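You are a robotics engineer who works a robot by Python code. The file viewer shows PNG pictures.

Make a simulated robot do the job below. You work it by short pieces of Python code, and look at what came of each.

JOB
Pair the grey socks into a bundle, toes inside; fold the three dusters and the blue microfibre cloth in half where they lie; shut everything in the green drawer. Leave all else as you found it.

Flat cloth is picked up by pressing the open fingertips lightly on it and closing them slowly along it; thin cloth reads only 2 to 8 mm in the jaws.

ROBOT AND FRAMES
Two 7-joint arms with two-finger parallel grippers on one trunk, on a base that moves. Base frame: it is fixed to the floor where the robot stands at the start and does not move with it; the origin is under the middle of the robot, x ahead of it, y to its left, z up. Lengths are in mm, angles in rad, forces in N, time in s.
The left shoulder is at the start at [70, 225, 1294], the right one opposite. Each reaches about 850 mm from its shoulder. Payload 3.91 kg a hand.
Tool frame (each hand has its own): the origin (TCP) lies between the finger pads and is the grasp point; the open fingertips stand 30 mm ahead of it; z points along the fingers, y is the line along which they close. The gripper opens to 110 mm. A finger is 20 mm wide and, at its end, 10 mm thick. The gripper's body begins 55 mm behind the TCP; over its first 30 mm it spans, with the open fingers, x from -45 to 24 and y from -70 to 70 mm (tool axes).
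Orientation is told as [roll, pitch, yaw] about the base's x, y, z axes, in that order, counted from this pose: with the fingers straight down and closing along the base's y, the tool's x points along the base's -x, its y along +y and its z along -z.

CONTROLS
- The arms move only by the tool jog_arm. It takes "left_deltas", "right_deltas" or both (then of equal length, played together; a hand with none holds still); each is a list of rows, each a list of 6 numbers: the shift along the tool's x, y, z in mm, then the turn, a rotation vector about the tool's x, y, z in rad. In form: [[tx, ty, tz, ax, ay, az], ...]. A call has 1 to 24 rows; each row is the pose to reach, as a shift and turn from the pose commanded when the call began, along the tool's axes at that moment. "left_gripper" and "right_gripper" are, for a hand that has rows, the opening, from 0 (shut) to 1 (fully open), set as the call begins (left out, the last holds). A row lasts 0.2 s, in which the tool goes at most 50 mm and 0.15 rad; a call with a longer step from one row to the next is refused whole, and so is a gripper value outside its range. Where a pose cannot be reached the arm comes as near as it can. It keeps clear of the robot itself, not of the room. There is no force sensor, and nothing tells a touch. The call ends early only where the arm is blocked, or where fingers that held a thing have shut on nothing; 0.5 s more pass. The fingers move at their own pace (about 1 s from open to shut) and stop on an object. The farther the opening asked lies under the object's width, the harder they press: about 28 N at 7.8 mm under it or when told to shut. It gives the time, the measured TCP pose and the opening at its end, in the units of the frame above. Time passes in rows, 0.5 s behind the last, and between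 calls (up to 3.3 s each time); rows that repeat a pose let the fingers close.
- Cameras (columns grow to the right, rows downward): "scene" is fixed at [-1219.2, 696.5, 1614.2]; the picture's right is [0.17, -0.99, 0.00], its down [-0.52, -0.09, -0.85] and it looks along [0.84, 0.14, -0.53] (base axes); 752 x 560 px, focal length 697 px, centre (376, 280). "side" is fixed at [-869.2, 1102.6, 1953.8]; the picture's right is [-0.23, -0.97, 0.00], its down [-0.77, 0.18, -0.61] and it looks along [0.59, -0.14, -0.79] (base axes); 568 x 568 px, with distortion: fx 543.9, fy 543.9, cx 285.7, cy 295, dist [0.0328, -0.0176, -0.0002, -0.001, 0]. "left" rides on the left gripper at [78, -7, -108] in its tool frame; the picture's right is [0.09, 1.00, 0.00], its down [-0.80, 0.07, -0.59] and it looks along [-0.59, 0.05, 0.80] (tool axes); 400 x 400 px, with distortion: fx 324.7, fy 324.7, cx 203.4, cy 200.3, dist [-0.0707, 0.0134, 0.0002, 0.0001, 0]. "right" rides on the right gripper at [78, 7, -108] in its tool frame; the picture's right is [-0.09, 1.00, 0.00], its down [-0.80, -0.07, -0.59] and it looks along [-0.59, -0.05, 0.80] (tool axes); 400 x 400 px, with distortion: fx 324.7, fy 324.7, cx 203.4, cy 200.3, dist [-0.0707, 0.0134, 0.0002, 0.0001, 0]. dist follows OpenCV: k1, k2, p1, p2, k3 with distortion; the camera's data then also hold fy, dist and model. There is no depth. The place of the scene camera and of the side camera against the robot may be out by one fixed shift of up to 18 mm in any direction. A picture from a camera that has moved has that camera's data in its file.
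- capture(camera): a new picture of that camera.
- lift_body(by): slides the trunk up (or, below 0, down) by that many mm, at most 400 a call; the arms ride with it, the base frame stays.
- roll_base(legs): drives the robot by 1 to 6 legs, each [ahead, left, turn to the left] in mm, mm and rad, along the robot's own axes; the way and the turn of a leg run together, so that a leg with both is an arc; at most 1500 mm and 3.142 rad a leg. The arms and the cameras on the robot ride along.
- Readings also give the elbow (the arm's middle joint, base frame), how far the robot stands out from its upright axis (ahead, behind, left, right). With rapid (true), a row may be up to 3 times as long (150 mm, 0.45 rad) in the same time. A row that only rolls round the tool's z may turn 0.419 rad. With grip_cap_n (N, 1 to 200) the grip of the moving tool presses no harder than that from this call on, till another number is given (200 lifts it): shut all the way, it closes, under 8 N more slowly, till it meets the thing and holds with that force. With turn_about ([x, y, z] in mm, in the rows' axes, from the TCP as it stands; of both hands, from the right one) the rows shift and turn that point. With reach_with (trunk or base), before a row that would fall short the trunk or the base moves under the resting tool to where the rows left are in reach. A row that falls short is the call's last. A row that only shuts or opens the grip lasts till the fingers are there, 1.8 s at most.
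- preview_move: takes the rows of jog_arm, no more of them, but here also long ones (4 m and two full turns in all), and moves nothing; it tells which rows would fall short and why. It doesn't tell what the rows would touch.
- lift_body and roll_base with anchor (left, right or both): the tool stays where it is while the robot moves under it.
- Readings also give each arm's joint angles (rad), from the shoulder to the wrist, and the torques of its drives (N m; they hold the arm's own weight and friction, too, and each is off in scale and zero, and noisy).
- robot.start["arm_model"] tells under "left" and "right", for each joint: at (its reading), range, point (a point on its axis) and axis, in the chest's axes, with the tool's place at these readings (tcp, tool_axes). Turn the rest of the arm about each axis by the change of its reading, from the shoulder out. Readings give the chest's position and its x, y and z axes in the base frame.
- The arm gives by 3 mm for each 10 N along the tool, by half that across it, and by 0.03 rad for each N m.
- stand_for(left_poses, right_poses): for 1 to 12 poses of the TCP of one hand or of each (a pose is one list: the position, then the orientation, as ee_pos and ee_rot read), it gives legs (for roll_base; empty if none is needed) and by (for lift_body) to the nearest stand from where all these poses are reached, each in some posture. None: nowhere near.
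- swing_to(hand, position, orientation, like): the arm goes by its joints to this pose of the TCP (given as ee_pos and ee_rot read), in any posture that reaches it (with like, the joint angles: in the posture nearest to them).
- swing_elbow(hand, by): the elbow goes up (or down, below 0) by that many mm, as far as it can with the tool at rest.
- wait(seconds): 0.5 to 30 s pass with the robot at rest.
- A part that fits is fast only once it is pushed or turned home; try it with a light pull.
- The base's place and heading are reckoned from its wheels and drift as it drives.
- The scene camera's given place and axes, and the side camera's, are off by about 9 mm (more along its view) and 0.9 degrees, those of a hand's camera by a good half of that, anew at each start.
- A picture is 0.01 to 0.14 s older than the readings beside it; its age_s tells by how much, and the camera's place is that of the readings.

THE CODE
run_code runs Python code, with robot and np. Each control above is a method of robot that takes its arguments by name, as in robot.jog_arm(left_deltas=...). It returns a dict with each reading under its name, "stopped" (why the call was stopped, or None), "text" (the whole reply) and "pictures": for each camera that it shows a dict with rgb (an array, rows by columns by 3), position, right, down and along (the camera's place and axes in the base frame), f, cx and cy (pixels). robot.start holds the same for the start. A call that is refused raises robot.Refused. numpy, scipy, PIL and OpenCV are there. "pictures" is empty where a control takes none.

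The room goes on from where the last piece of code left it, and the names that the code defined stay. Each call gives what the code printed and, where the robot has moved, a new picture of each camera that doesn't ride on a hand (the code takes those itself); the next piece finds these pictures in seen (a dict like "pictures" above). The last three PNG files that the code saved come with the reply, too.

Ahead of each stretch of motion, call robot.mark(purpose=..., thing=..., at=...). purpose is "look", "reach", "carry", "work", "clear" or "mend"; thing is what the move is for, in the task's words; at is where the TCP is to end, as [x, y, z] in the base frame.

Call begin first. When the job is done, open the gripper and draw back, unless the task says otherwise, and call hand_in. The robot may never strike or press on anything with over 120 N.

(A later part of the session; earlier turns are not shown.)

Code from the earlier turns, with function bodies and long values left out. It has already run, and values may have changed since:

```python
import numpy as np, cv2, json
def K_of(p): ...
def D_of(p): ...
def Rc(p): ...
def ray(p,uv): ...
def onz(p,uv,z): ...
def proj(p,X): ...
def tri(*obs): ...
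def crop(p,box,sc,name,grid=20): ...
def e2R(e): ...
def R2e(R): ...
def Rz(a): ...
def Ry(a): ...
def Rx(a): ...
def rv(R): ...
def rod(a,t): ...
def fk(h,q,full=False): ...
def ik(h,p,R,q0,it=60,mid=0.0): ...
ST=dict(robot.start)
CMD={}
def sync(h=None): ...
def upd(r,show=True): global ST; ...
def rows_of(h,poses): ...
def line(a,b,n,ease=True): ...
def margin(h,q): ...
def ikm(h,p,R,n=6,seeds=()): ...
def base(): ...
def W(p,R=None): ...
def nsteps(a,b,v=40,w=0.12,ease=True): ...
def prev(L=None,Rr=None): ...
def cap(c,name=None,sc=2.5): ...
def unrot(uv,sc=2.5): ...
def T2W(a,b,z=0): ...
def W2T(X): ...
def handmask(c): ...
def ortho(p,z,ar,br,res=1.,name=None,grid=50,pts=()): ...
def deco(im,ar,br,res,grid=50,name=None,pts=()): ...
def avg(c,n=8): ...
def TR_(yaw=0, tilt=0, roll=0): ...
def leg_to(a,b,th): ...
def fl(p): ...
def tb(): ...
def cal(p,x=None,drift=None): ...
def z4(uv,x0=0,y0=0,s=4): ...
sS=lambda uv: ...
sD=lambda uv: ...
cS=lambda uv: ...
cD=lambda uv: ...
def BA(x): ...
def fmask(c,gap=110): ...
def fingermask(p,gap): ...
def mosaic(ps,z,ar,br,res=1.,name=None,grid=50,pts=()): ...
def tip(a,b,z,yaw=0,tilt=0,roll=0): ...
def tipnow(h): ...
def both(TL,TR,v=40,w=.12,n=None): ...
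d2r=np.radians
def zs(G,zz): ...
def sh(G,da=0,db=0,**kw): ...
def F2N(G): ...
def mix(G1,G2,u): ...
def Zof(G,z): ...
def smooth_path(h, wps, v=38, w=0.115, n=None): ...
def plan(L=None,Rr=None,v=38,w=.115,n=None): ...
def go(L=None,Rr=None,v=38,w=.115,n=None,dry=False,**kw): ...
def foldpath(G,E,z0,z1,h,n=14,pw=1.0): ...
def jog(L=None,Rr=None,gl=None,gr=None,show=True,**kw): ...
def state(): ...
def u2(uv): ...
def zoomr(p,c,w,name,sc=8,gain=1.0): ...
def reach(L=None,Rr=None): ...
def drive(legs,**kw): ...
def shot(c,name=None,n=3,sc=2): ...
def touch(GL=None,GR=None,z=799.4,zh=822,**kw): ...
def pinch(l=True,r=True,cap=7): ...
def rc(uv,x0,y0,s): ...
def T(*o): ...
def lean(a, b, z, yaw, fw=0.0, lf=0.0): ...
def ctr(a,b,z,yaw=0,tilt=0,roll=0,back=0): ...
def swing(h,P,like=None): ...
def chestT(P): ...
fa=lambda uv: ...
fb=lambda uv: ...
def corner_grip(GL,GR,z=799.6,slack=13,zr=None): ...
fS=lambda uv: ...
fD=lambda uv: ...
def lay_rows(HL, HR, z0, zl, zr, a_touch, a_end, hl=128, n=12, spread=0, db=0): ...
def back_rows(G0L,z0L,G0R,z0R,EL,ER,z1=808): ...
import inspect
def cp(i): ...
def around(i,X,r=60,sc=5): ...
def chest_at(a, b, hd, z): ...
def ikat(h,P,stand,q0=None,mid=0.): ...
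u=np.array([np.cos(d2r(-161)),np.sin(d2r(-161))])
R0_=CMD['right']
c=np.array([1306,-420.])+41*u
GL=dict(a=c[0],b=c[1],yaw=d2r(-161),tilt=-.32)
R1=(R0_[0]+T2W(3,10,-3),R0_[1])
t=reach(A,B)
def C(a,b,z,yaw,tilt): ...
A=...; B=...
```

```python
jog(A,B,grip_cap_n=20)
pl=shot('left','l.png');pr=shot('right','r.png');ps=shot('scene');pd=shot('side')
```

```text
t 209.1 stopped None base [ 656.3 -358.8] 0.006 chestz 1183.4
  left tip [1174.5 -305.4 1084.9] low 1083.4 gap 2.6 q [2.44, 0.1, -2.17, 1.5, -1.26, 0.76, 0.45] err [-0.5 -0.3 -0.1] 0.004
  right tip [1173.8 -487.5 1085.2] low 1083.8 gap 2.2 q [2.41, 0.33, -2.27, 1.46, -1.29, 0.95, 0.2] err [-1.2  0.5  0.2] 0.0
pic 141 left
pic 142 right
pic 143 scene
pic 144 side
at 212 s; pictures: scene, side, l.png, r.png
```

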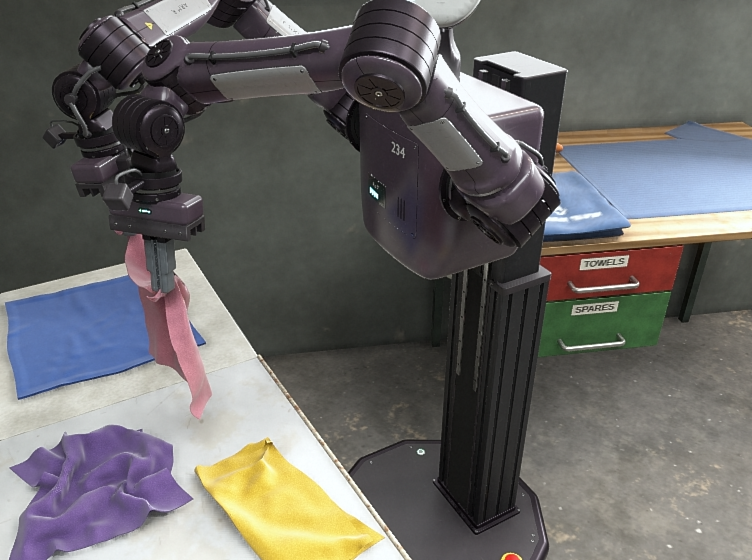

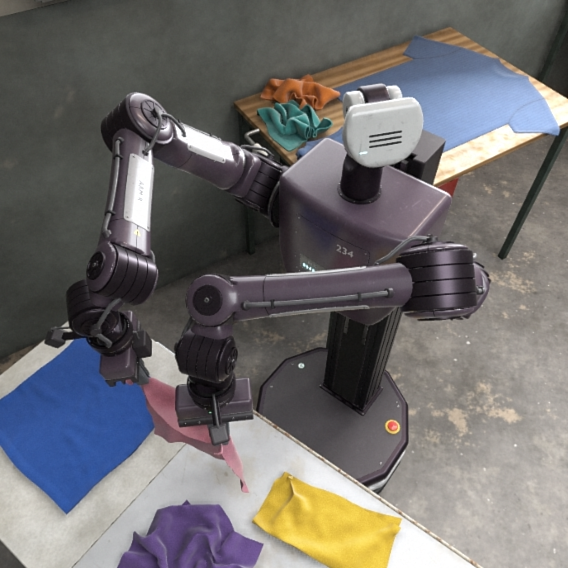

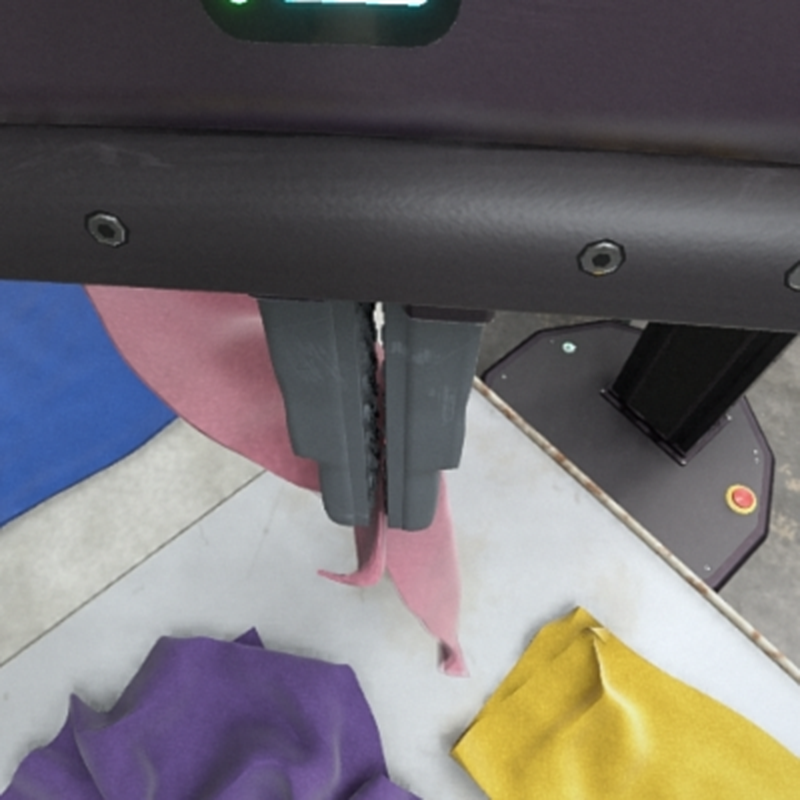

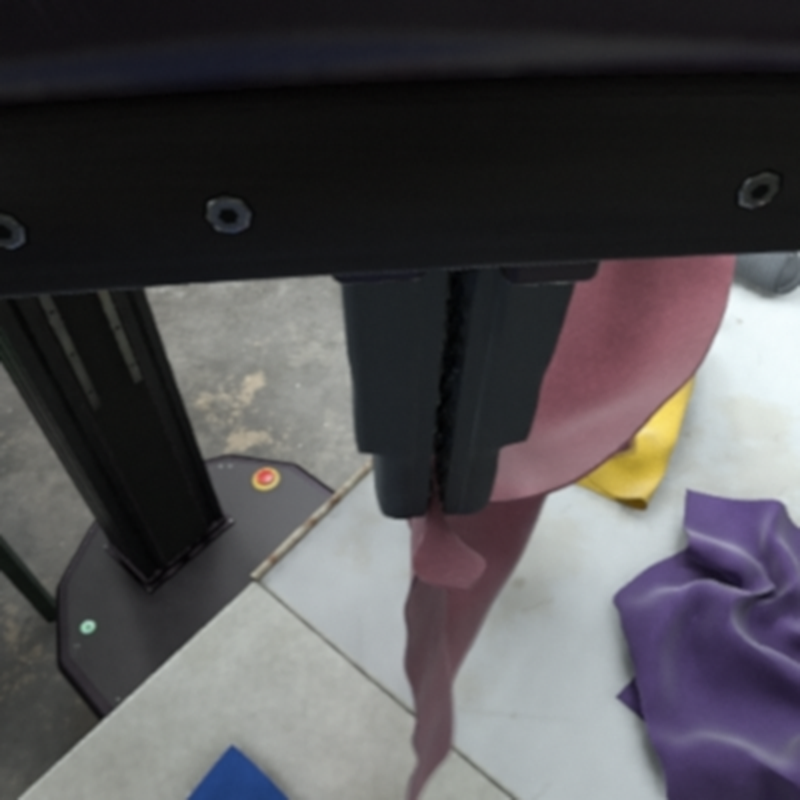

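```python
crop(ps,(100,220,240,440),5,'a.png');crop(pd,(120,360,270,510),6,'b.png')
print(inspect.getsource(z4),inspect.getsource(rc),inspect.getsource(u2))
```

```text
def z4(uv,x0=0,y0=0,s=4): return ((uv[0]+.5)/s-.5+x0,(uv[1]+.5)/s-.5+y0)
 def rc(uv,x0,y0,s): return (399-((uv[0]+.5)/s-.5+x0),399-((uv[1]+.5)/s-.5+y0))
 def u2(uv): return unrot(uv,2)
at 212 s; pictures: a.png, b.png
```

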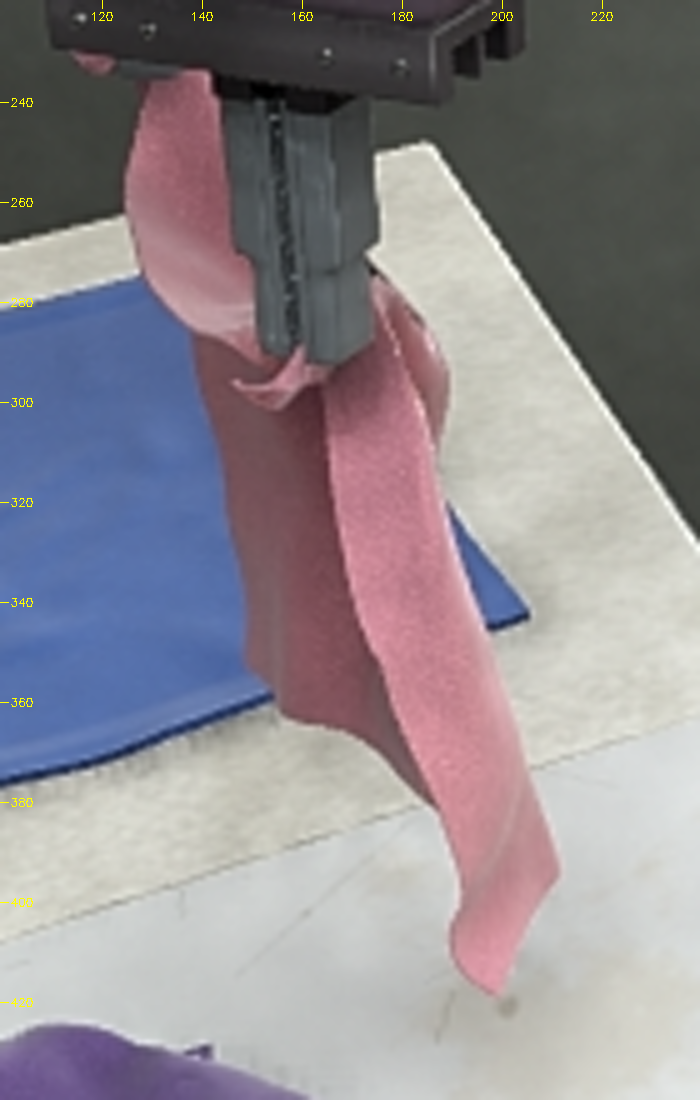

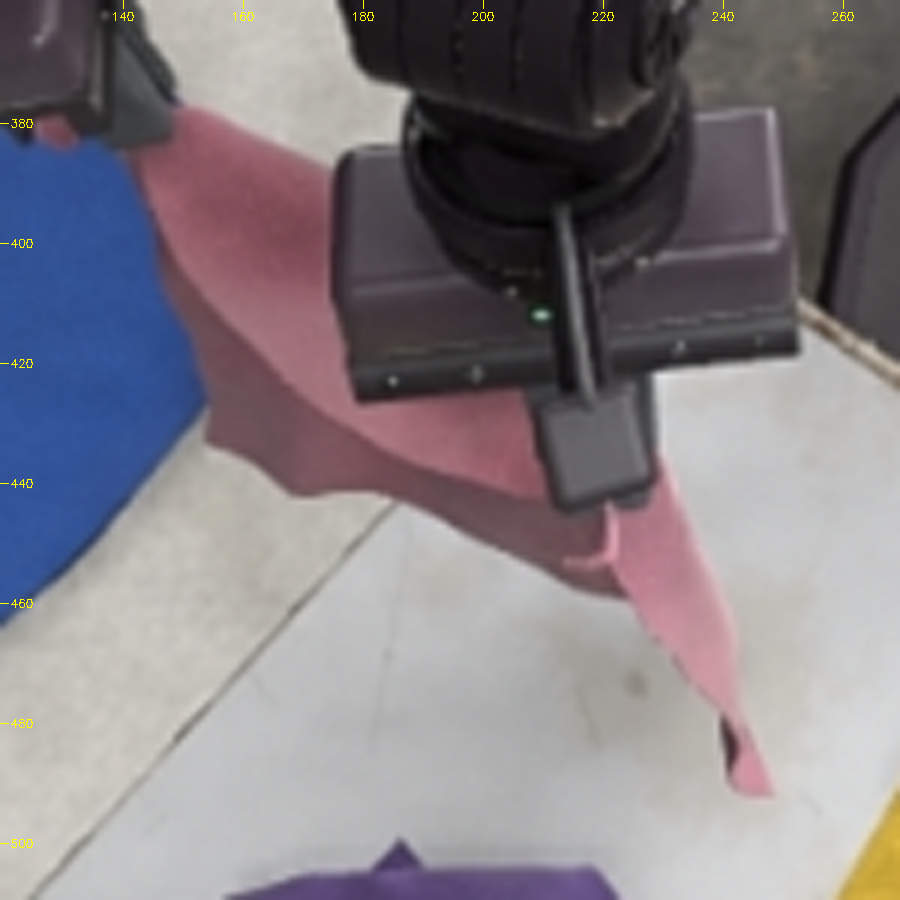

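```python
print('LL',T((ps,z4((497,996),100,220,5)),(pd,z4((773,794),120,360,6)),(pl,u2((469,676)))))
print('LR',T((ps,z4((246,660),100,220,5)),(pd,z4((206,440),120,360,6))))
print('LR2',T((ps,z4((283,716),100,220,5)),(pd,z4((295,494),120,360,6))))
print('tabL',T((ps,z4((232,381),100,220,5)),(pd,z4((564,560),120,360,6)),(pl,u2((318,572)))))
print('lowedge L bend',T((ps,z4((560,875),100,220,5)),(pd,z4((737,630),120,360,6))))
# top edge mid: intersect rays with plane b=-397
for p,uv in[(pd,z4((360,425),120,360,6)),(pd,z4((300,385),120,360,6)),(ps,z4((128,220),100,220,5)),(ps,z4((150,290),100,220,5)),(pr,u2((690,380))),(pl,u2((170,410)))]:
    o,d=ray(p,uv);o=W2T(o);d=W2T(d);print(p['cam'],(o+d*(-397-o[1])/d[1]).round(0))
```

```text
LL (array([1165., -262.,  883.]), [1.3, 2.3, 2.6])
LR (array([1185., -512.,  843.]), [0.0, 0.0])
LR2 (array([1181., -472.,  846.]), [0.7, 0.7])
tabL (array([1198., -299., 1088.]), [0.4, 1.9, 1.6])
lowedge L bend (array([1132., -310.,  879.]), [0.7, 0.7])
side [1188. -397. 1024.]
side [1202. -397. 1076.]
scene [1204. -397. 1087.]
scene [1202. -397. 1063.]
right [1205. -397. 1068.]
left [1202. -397. 1023.]
at 212 s; pictures: none, as the robot has not moved
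```

```python
def curve3(p1,c1,p2,c2,n=300):
    c2=np.array(c2,float);s=np.r_[0,np.cumsum(np.linalg.norm(np.diff(c2,axis=0),axis=1))];t=np.linspace(0,s[-1],n)
    d2=np.stack([np.interp(t,s,c2[:,0]),np.interp(t,s,c2[:,1])],1)
    for uv in c1:
        o1,v1=ray(p1,uv);es=[];Xs=[]
        for w in d2:
            o2,v2=ray(p2,w);nn=np.cross(v1,v2);nn/=np.linalg.norm(nn);es.append((o2-o1)@nn)
            tt=np.linalg.lstsq(np.stack([v1,-v2],1),o2-o1,rcond=None)[0];Xs.append(o1+v1*tt[0])
        es=np.array(es);k=np.where(es[:-1]*es[1:]<=0)[0]
        if len(k)==0:k=[int(np.argmin(abs(es)))]
        print(np.round(uv),[(W2T(Xs[i]).round(0).tolist(),round(float(es[i]),1)) for i in k])
c1=[z4(q,100,220,5) for q in[(246,660),(283,716),(320,726),(360,738),(400,770),(435,805),(560,875),(530,920),(497,996)]]
c2=[z4(q,120,360,6) for q in[(206,440),(295,494),(390,497),(470,535),(560,585),(625,600),(700,620),(737,650),(740,715),(773,794)]]
curve3(ps,c1,pd,c2)
print('left edge')
c1=[z4(q,100,220,5) for q in[(325,390),(340,550),(380,660),(437,805),(462,895),(450,945),(470,985)]]
c2=[z4(q,120,360,6) for q in[(612,520),(620,575),(660,635),(718,715),(730,785),(750,795),(773,794)]]
curve3(ps,c1,pd,c2)
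zoomr
crop(dict(rgb=pl['rgb'][::-1,::-1].copy()),(150,220,260,350),7,'a.png')
```

```text
[149. 352.] [([1185.0, -512.0, 843.0], -0.0)]
[156. 363.] [([1179.0, -496.0, 827.0], 0.1)]
[164. 365.] [([1172.0, -462.0, 844.0], 0.4)]
[172. 367.] [([1162.0, -446.0, 846.0], 0.0)]
[180. 374.] [([1157.0, -415.0, 853.0], 0.0), ([1182.0, -250.0, 983.0], -0.3)]
[187. 381.] [([1153.0, -380.0, 862.0], 0.0), ([1172.0, -264.0, 957.0], -0.2)]
[212. 395.] [([1129.0, -325.0, 865.0], 3.4)]
[206. 404.] [([1132.0, -370.0, 812.0], 0.3), ([1146.0, -296.0, 877.0], -0.2)]
[199. 419.] [([1119.0, -528.0, 642.0], 0.2)]
left edge
[165. 298.] [([1174.0, -302.0, 1075.0], 2.6)]
[168. 330.] [([1180.0, -292.0, 1030.0], -0.0)]
[176. 352.] [([1176.0, -287.0, 993.0], -0.0)]
[187. 381.] [([1169.0, -284.0, 940.0], -0.1)]
[192. 399.] [([1167.0, -284.0, 905.0], -0.1)]
[190. 409.] [([1174.0, -274.0, 897.0], -0.0), ([1174.0, -272.0, 898.0], 0.1)]
[194. 417.] [([1170.0, -279.0, 875.0], -0.0)]
at 212 s; pictures: a.png
```

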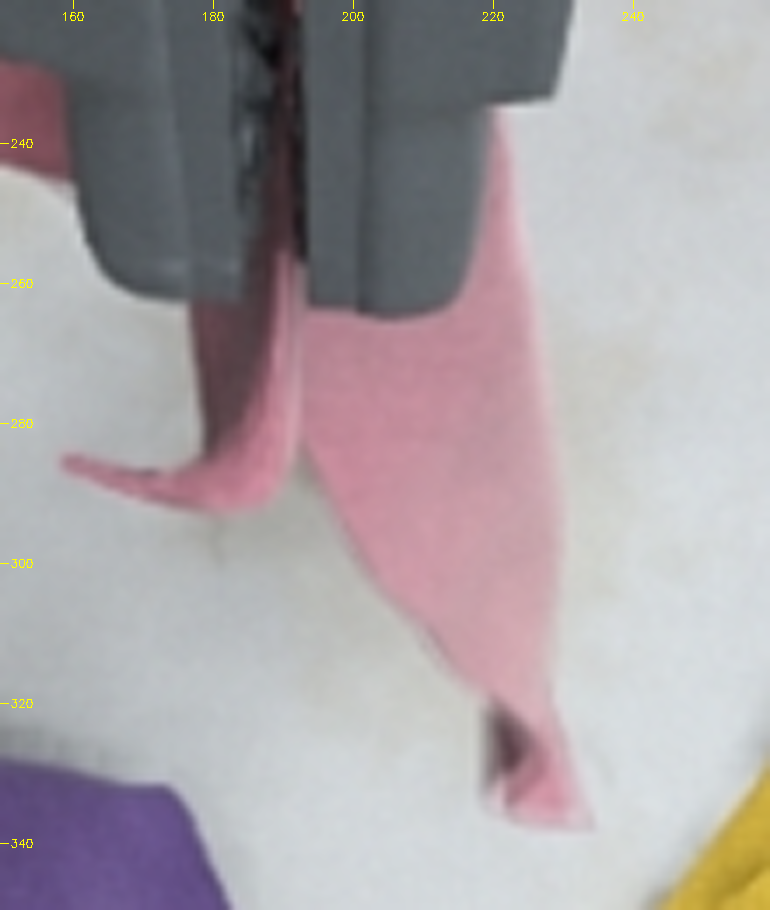

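```python
robot.mark(purpose='work',thing='pink duster (lay the lower half flat)',at=C(1045,-310,917,-135,-.15)[0].round().tolist())
A=[];B=[]
for u_ in(.15,.45,.8,1):
    A.append(C(1175+17*u_,-305-6*u_,1085+(1028-1085)*u_,-135,-.15));B.append(C(1175+15*u_,-488-11*u_,1085+(1045-1085)*u_,135,.14))
n=12
for i in range(1,n+1):
    t=i/n;u_=.55*t+.45*t*t*(3-2*t)
    A.append(C(1192-147*u_,-311,1028+(917-1028)*u_,-135,-.15));B.append(C(1190-145*u_,-499,1045+(919-1045)*u_,135,.14))
t=reach(A,B);print(t)
if 'every' in t:
    jog(A,B)
    pl=shot('left','l.png');pr=shot('right','r.png');ps=shot('scene');pd=shot('side')
    mosaic([pd],801.5,(980,1280),(-580,-220),.4,'m.png',grid=20)
```

```text
every row is in reach
t 216.6 stopped None base [ 656.3 -358.8] 0.006 chestz 1184.6
  left tip [1044.6 -311.3  916.1] low 914.7 gap 2.4 q [2.18, 0.22, -2.07, 2.08, -1.11, 0.27, 0.98] err [-0.3 -0.1 -0.9] 0.006
  right tip [1044.2 -498.4  918.9] low 917.5 gap 2.2 q [2.21, 0.68, -2.22, 2.13, -1.05, 0.41, 0.6] err [-0.8  0.6 -0.1] 0.0
pic 145 left
pic 146 right
pic 147 scene
pic 148 side
at 217 s; pictures: scene, side, l.png, r.png, m.png
```

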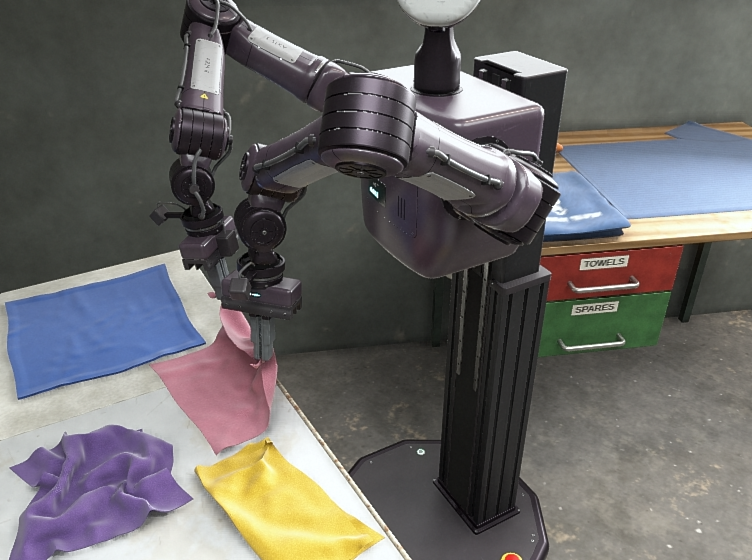

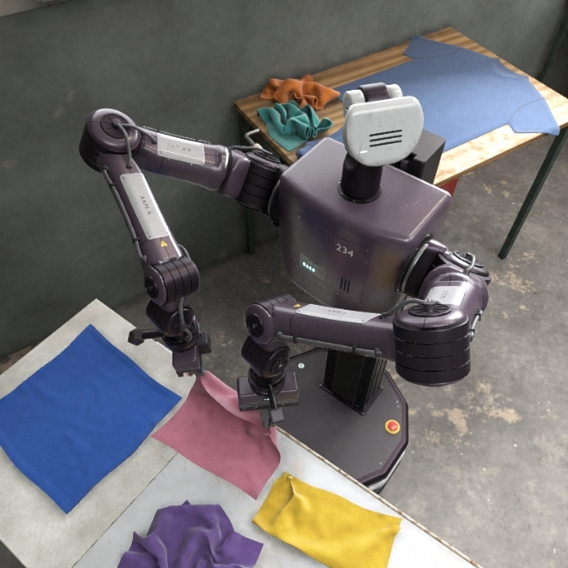

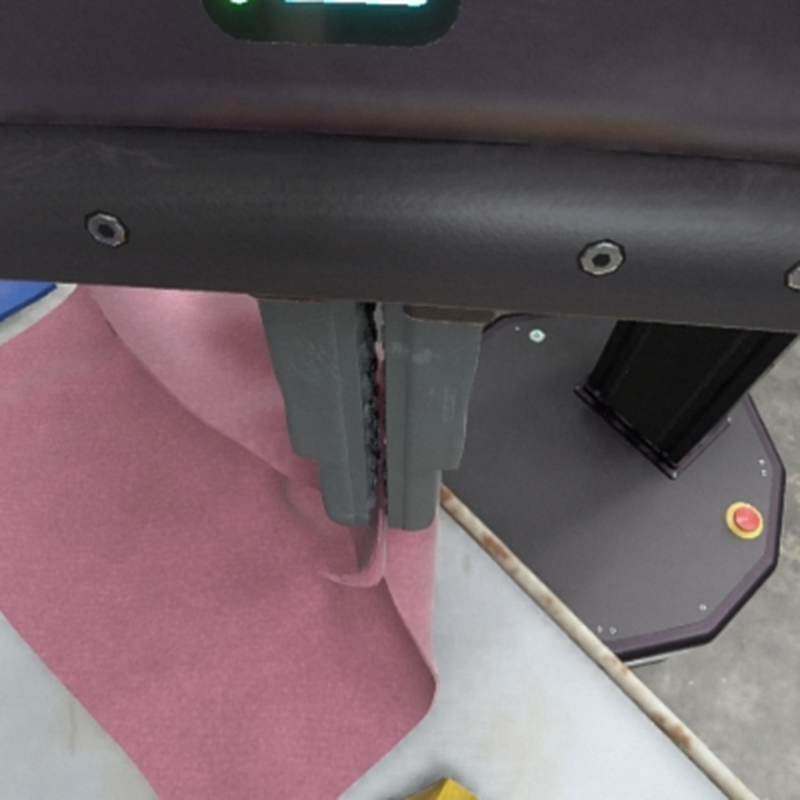

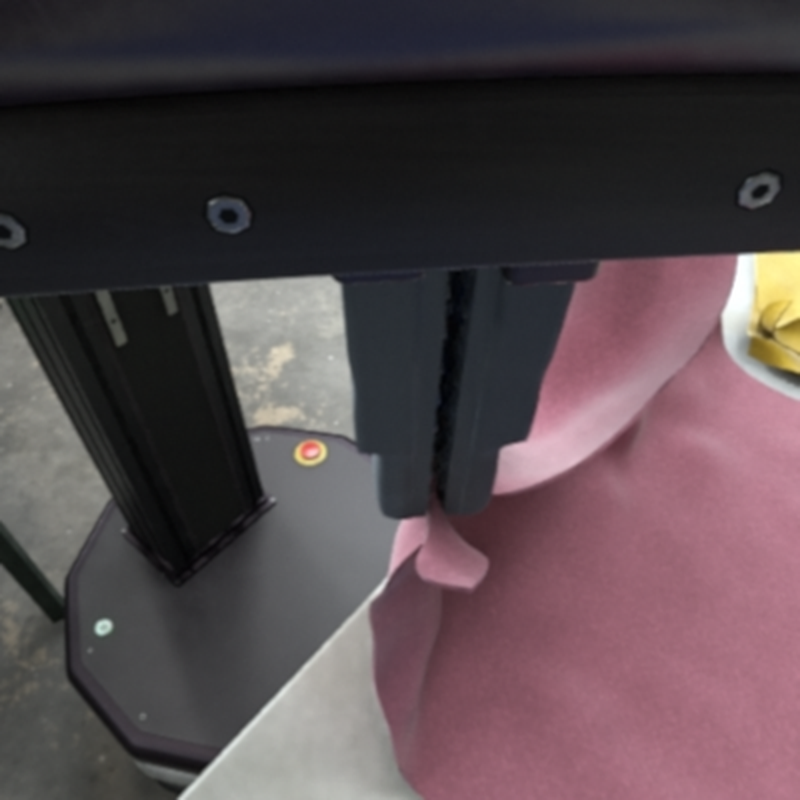

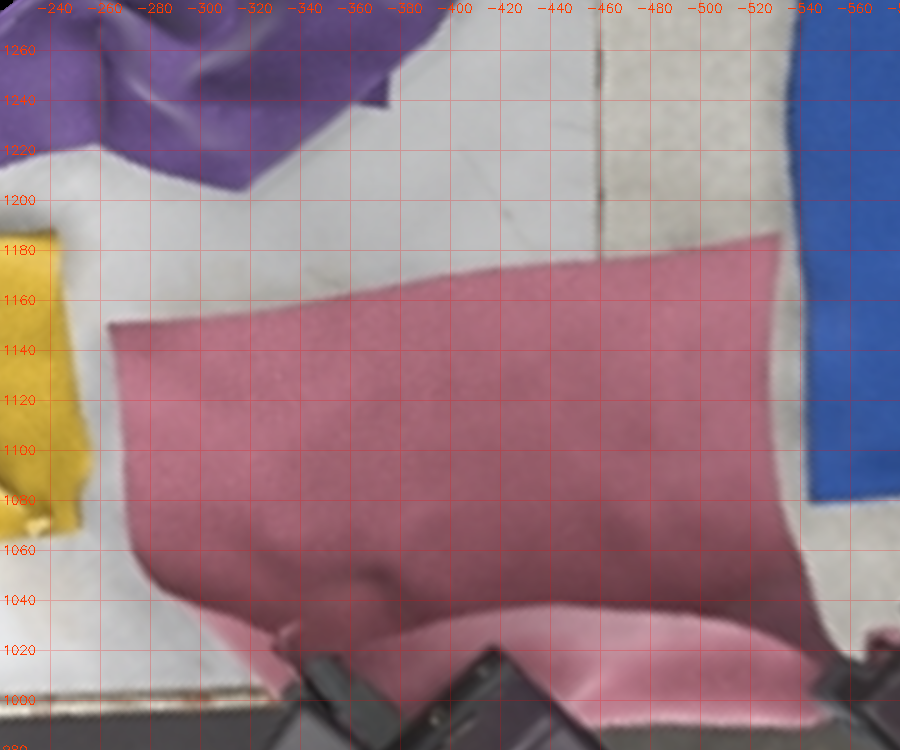

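```python
def cg(G,z): return ctr(G['a'],G['b'],z,G['yaw'],G['tilt'])
def back_c(G0L,z0L,G0R,z0R,EL,ER,z1L,z1R):
    path=[(.05,.02),(.15,.08),(.28,.17),(.43,.28),(.58,.41),(.72,.55),(.85,.70),(.94,.84),(1,.95),(1,1)]
    return [cg(mix(G0L,EL,u),z0L+(z1L-z0L)*v) for u,v in path],[cg(mix(G0R,ER,u),z0R+(z1R-z0R)*v) for u,v in path]
G0L=dict(a=1022,b=-312,yaw=d2r(-132),tilt=-.15);G0R=dict(a=1046,b=-500,yaw=d2r(137),tilt=.14)
EL=dict(a=1121,b=-302,yaw=d2r(-128),tilt=-.25);ER=dict(a=1146,b=-495,yaw=d2r(139),tilt=.14)
robot.mark(purpose='work',thing='pink duster (fold the upper half over)',at=cg(EL,810)[0].round().tolist())
A=[cg(sh(G0L,14,0),910),cg(sh(G0L,4,0),902),cg(G0L,898)];B=[cg(sh(G0R,-1,0),917),cg(G0R,913),cg(G0R,909)]
A2,B2=back_c(G0L,898,G0R,909,EL,ER,811,809.5);A+=A2;B+=B2
print(np.round([np.linalg.norm((x[0]+30*x[1][:,2])-(y[0]+30*y[1][:,2])) for x,y in zip(A,B)]))
t=reach(A,B);print(t)
if 'every' in t:
    jog(A,B)
    pl=shot('left','l.png');pr=shot('right','r.png');ps=shot('scene');pd=shot('side')
    mosaic([pl,pr,pd],802.5,(980,1280),(-580,-220),.4,'m.png',grid=20)
```

```text
[188. 189. 190. 190. 191. 191. 192. 193. 193. 194. 194. 195. 195.]
every row is in reach
t 219.7 stopped None base [ 656.3 -358.8] 0.006 chestz 1184.1
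  left tip [1121.2 -302.9  809.7] low 807.2 gap 2.4 q [1.94, 0.02, -2.3, 1.72, -1.02, 0.12, 0.96] err [ 0.1 -0.8 -1.3] 0.005
  right tip [1145.7 -494.7  808.7] low 807.3 gap 2.2 q [1.83, 0.47, -2.22, 1.6, -0.99, 0.34, 0.28] err [-0.3  0.4 -0.8] 0.006
pic 149 left
pic 150 right
pic 151 scene
pic 152 side
at 220 s; pictures: scene, side, l.png, r.png, m.png
```

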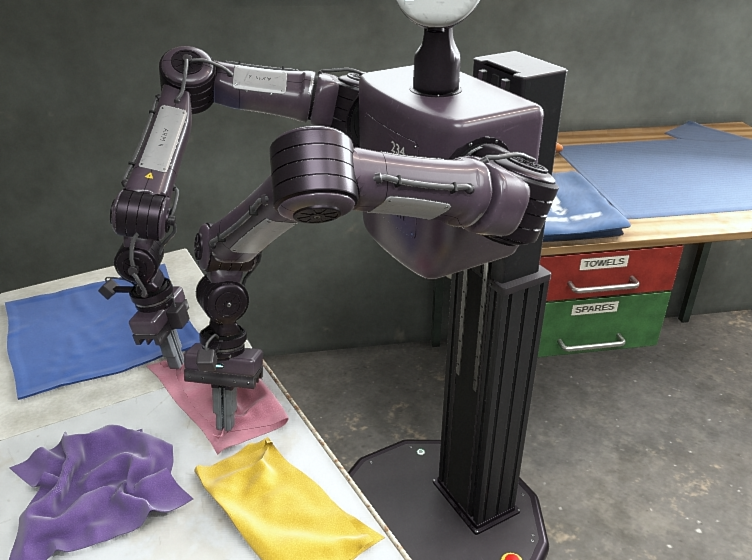

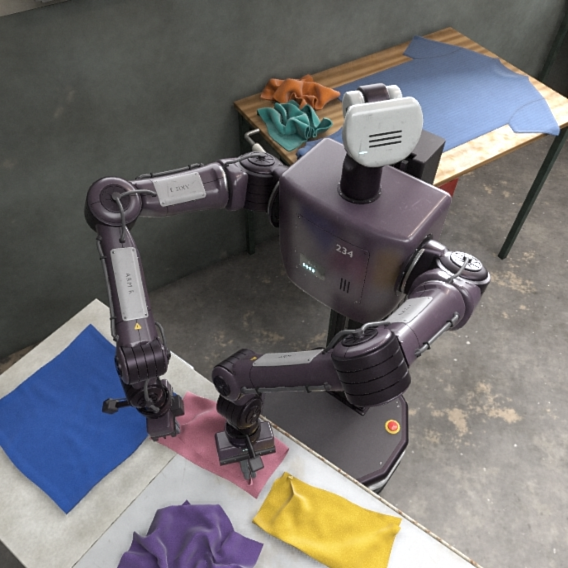

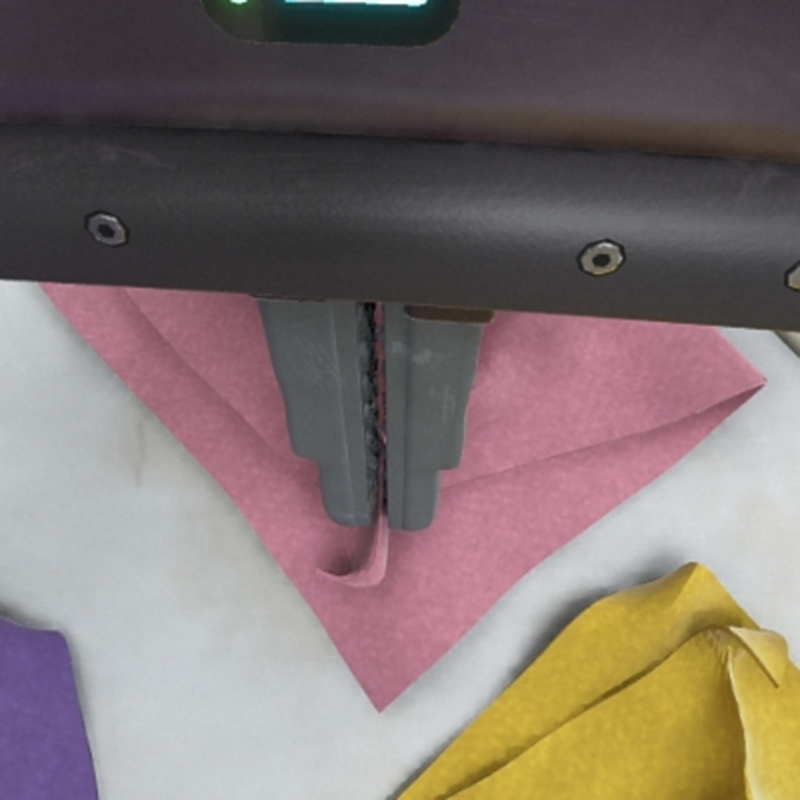

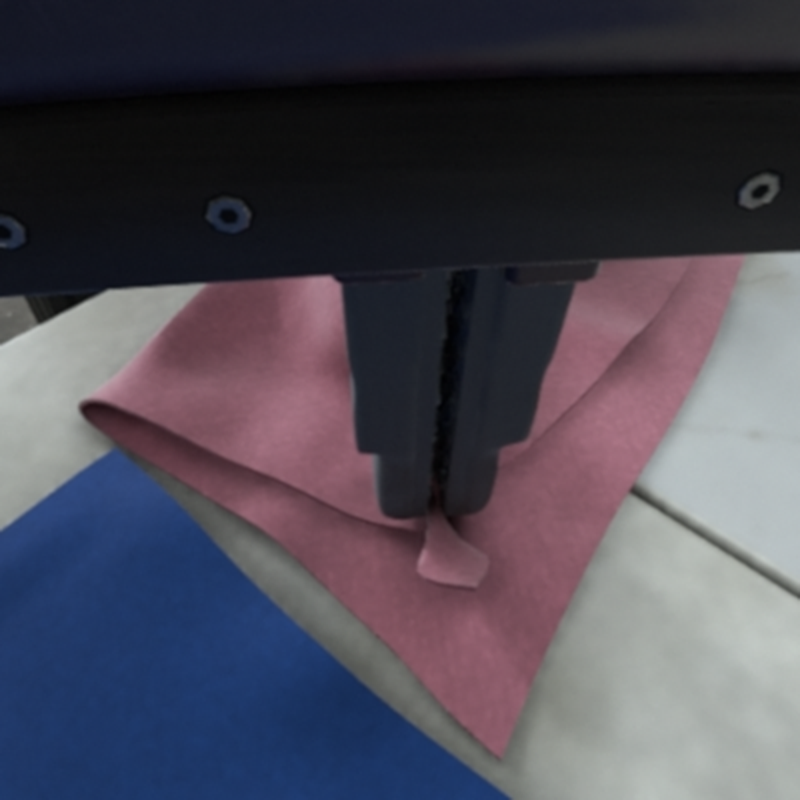

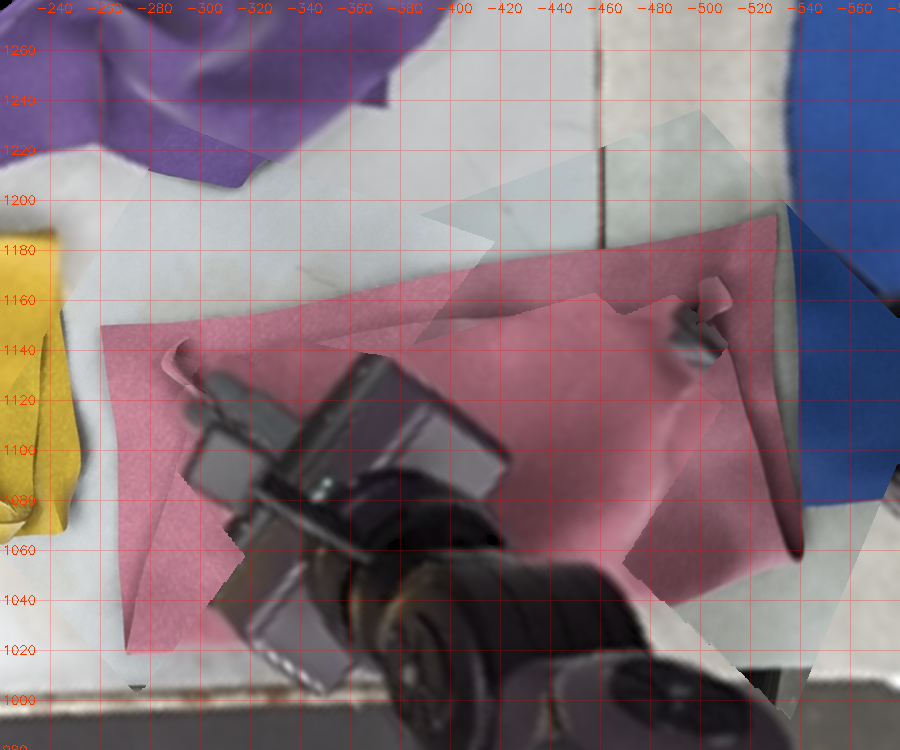

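```python
def outw(G,d): return sh(G,-d*np.cos(G['yaw']),-d*np.sin(G['yaw']))
robot.mark(purpose='clear',thing='pink duster',at=cg(outw(EL,22),870)[0].round().tolist())
EL2=sh(EL,4,0);ER2=sh(ER,5,0)
seq=[(2,0),(6,-1),(12,-1),(18,2),(22,14),(22,36),(22,58)]
A=[cg(outw(EL2,d),810+z) for d,z in seq];B=[cg(outw(ER2,d),808.5+z) for d,z in seq]
t=reach(A,B);print(t)
if 'every' in t:
    jog(A,B,gl=38/110,gr=38/110,grip_cap_n=200)
    pl=shot('left','l.png');pr=shot('right','r.png');ps=shot('scene');pd=shot('side')
    mosaic([pl,pr,pd],802.5,(980,1280),(-580,-220),.4,'m.png',grid=20)
```

```text
every row is in reach
t 221.8 stopped None base [ 656.3 -358.8] 0.006 chestz 1183.4
  left tip [1139.1 -285.   867. ] low 864.4 gap 37.6 q [2.02, 0.13, -2.21, 1.75, -1.13, 0.18, 0.86] err [ 0.4 -0.2 -1. ] 0.005
  right tip [1166.6 -509.1  866.1] low 864.6 gap 38.2 q [1.9, 0.51, -2.15, 1.56, -1.14, 0.43, 0.18] err [-0.9  0.4 -0.4] 0.006
pic 153 left
pic 154 right
pic 155 scene
pic 156 side
at 222 s; pictures: scene, side, l.png, r.png, m.png
```

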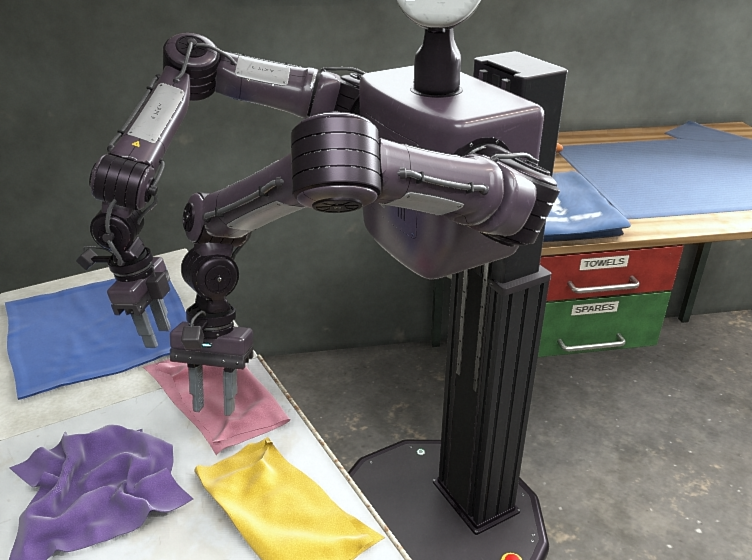

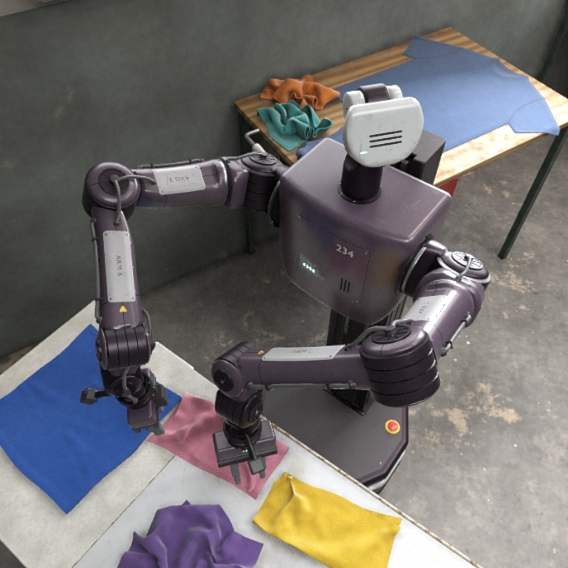

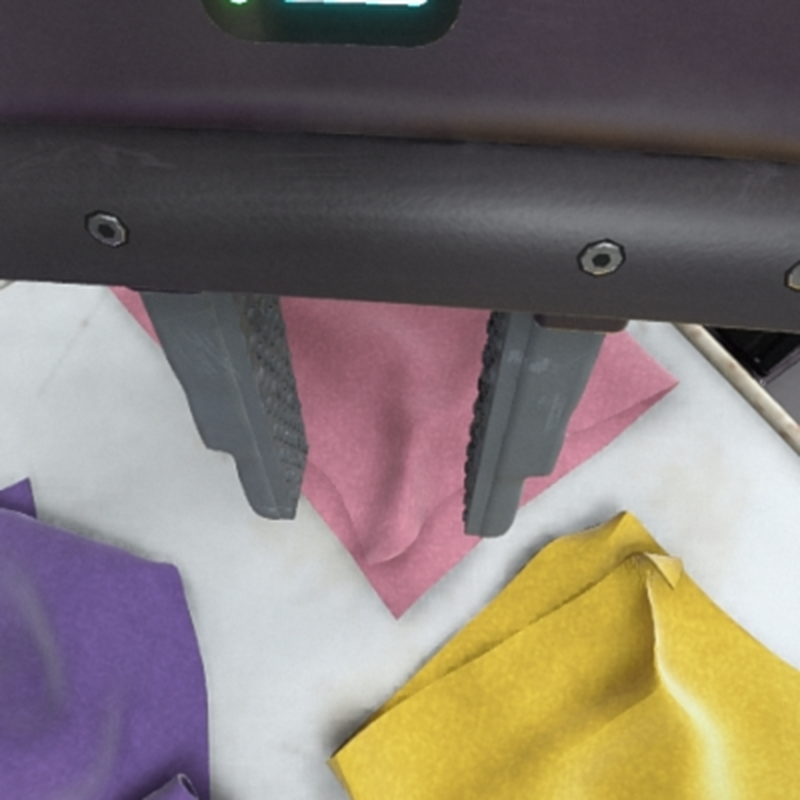

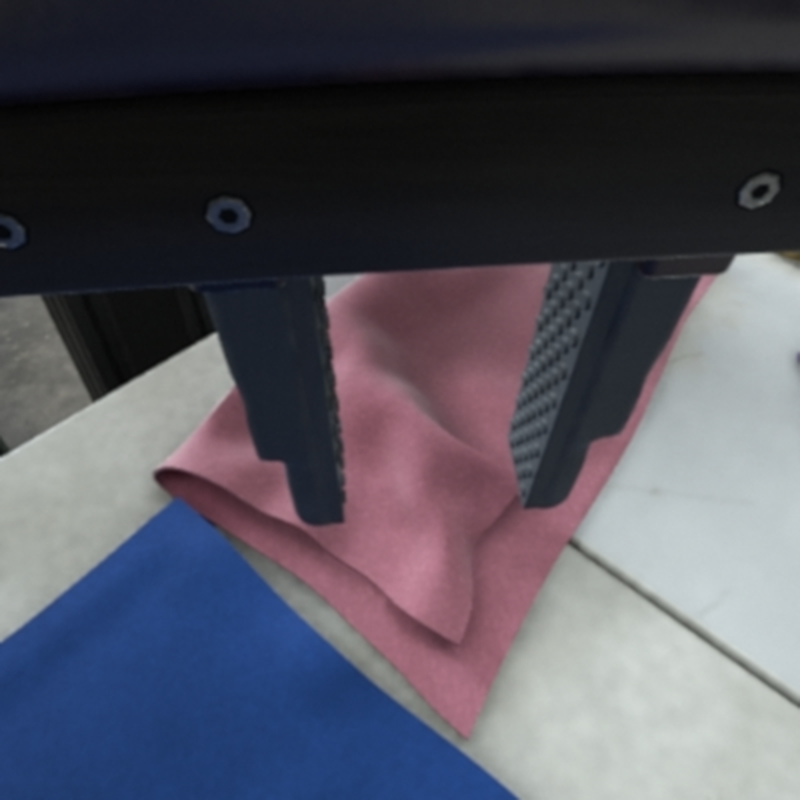

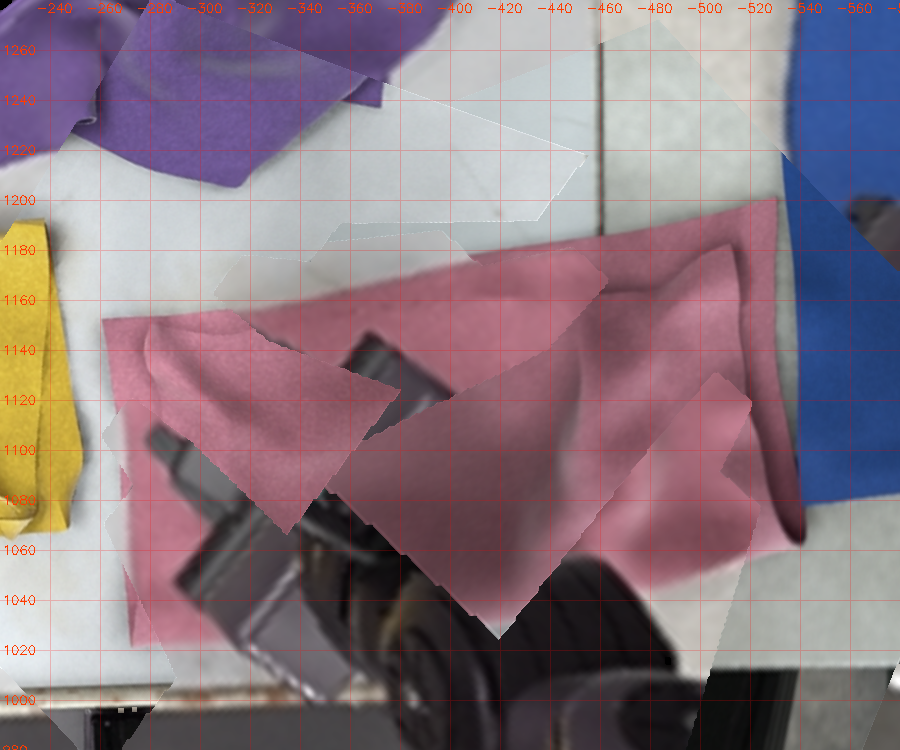

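```python
GL0=outw(EL2,22);GR0=outw(ER2,22)
GL=dict(a=1232,b=-209,yaw=d2r(-25),tilt=.14);GR=dict(a=1232,b=-380,yaw=d2r(45),tilt=-.1)
robot.mark(purpose='reach',thing='purple duster (near corners)',at=Zof(GR,840)[0].round().tolist())
GLc=sh(GL,9,-4);GRc=sh(GR,-7,-7)
ok=go([cg(sh(mix(GL0,GLc,.5),0,15),880),cg(GLc,858)],[cg(sh(mix(GR0,GRc,.5),0,-15),878),cg(GRc,845)],gr=0,w=.125)
if ok:
    pl=shot('left','l.png');pr=shot('right','r.png')
    mosaic([pl,pr],801.5,(1160,1330),(-430,-150),.28,'m.png',grid=20)
```

```text
t 226.8 stopped None base [ 656.3 -358.8] 0.006 chestz 1182.2
  left tip [1241.2 -212.9  856.2] low 854.7 gap 37.6 q [1.78, 0.49, -2.01, 1.42, -1.13, 0.16, 2.08] err [ 0.3  0.2 -1.8] 0.005
  right tip [1224.9 -386.4  843.6] low 842.7 gap 0.0 q [1.74, -0.08, -2.14, 0.94, -1.29, 0.49, 1.8] err [-0.1  0.6 -1.4] 0.004
pic 157 left
pic 158 right
at 227 s; pictures: scene, side, l.png, r.png, m.png
```

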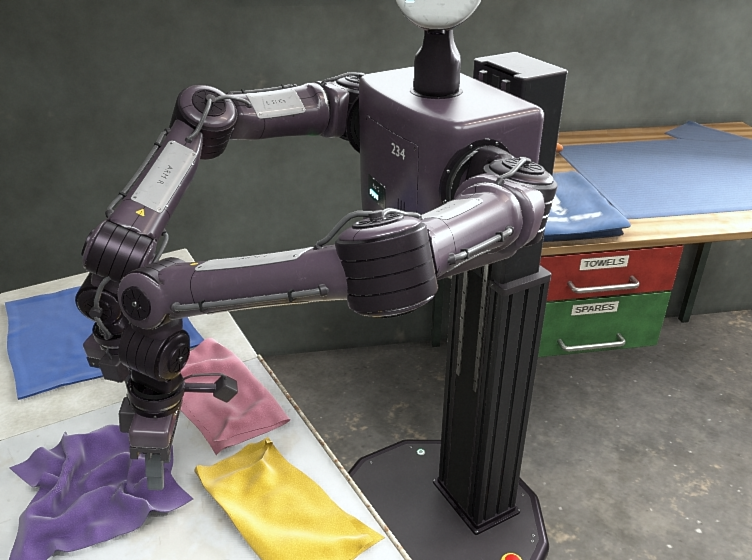

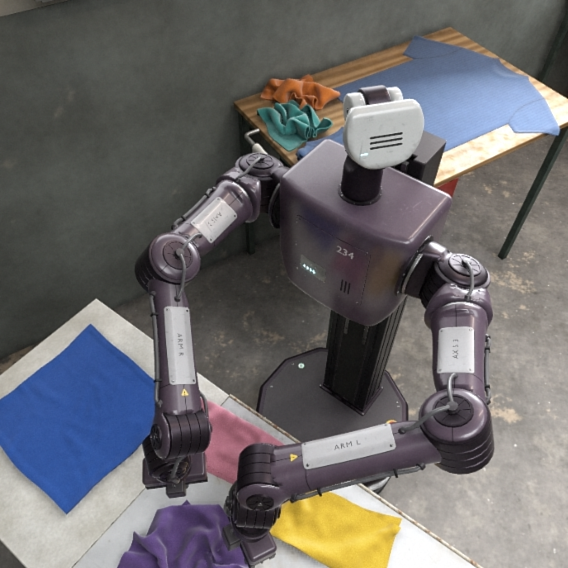

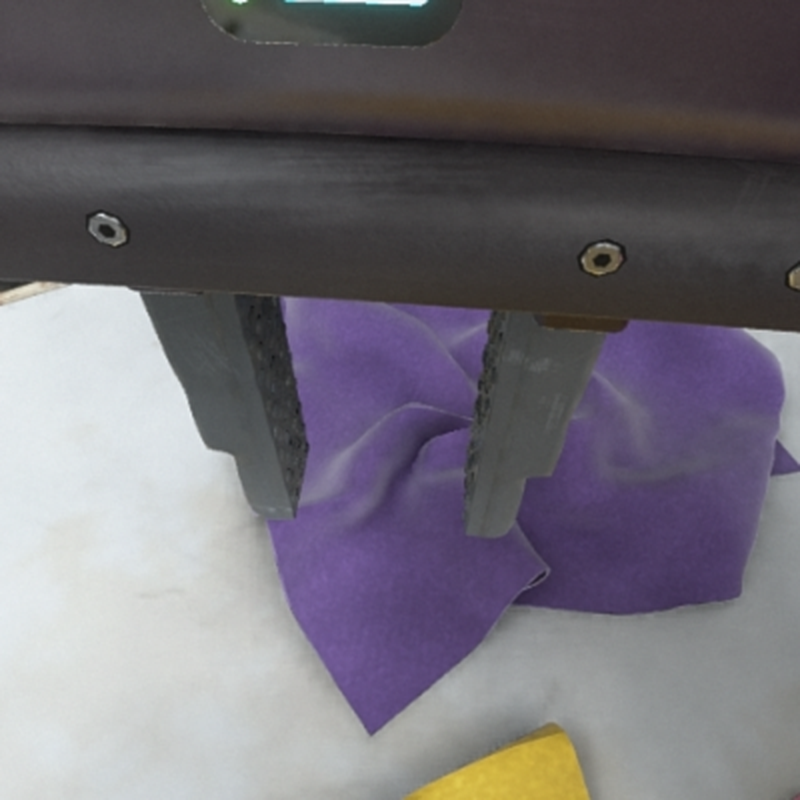

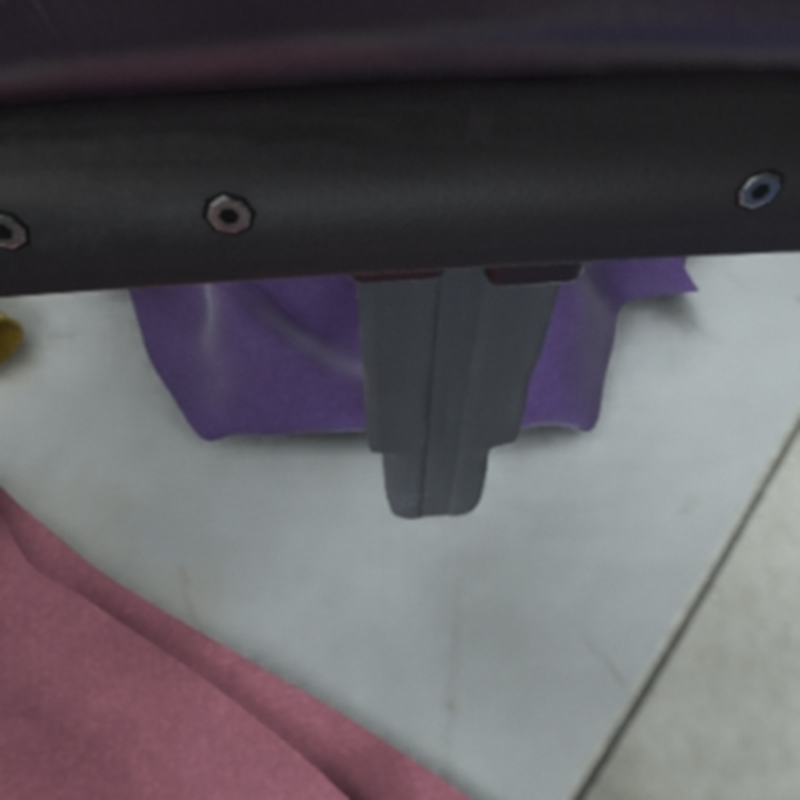

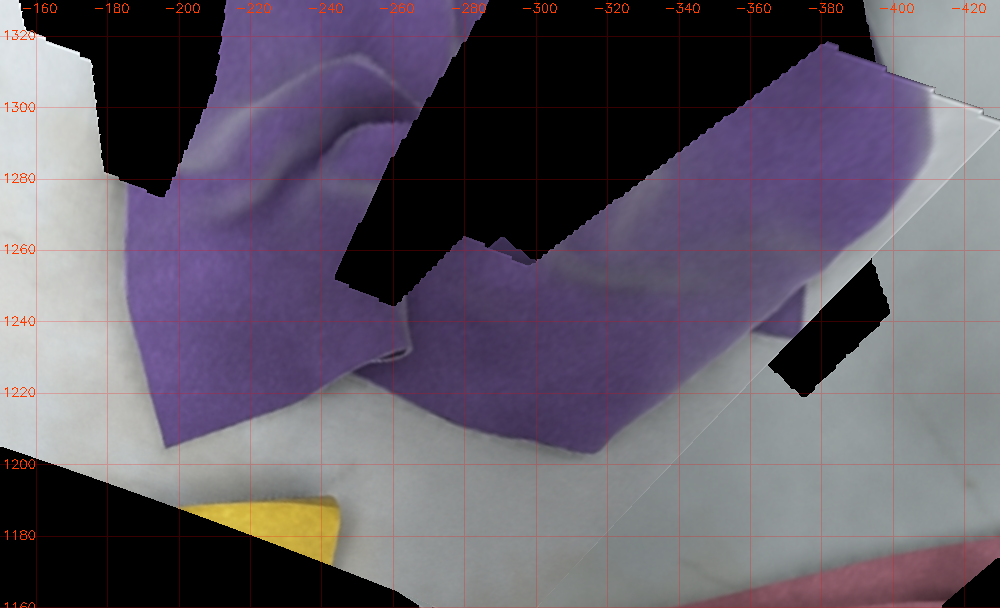

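```python
GL=dict(a=1229.6,b=-209.4,yaw=d2r(-28.5),tilt=.14)
P1=dict(a=1240.5,b=-370,yaw=d2r(45),tilt=-.02)
robot.mark(purpose='work',thing='purple duster (draw the hidden corner out flat)',at=cg(sh(P1,-36,-48),799.6)[0].round().tolist())
B=[cg(sh(P1,-13,-13,tilt=-.07),834),cg(sh(P1,-10,-10,tilt=-.04),816),cg(sh(P1,-7,-7),806.5),cg(sh(P1,-1,-1),804),cg(P1,801.5),cg(P1,799.6),cg(P1,799.6)]
A=[Zof(sh(GL,1,0),846),Zof(GL,830),Zof(GL,815),Zof(GL,807),Zof(GL,802),Zof(GL,799.8),Zof(GL,799.8)]
for s_ in(.08,.27,.5,.73,.92,1):
    B.append(cg(sh(P1,-36*s_,-48*s_),799.6));A.append(Zof(GL,799.8))
t=reach(A,B);print(t)
if 'every' in t:
    jog(A,B)
    pl=shot('left','l.png');pr=shot('right','r.png');pd=shot('side')
    mosaic([pl,pr,pd],801.5,(1160,1330),(-460,-150),.3,'m.png',grid=20)
```

```text
every row is in reach
t 229.8 stopped None base [ 656.3 -358.8] 0.006 chestz 1183.0
  left tip [1238.5 -214.7  803.1] low 801.6 gap 37.6 q [1.69, 0.46, -2.07, 1.38, -1.02, 0.12, 2.02] err [ 0.1 -0.6  1.9] 0.004
  right tip [1204.5 -417.4  802. ] low 801.8 gap 0.0 q [1.68, 0.16, -2.07, 1.23, -1.16, 0.26, 1.88] err [-0.1  0.6  2.4] 0.005
pic 159 left
pic 160 right
pic 161 side
at 230 s; pictures: scene, side, l.png, r.png, m.png
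```

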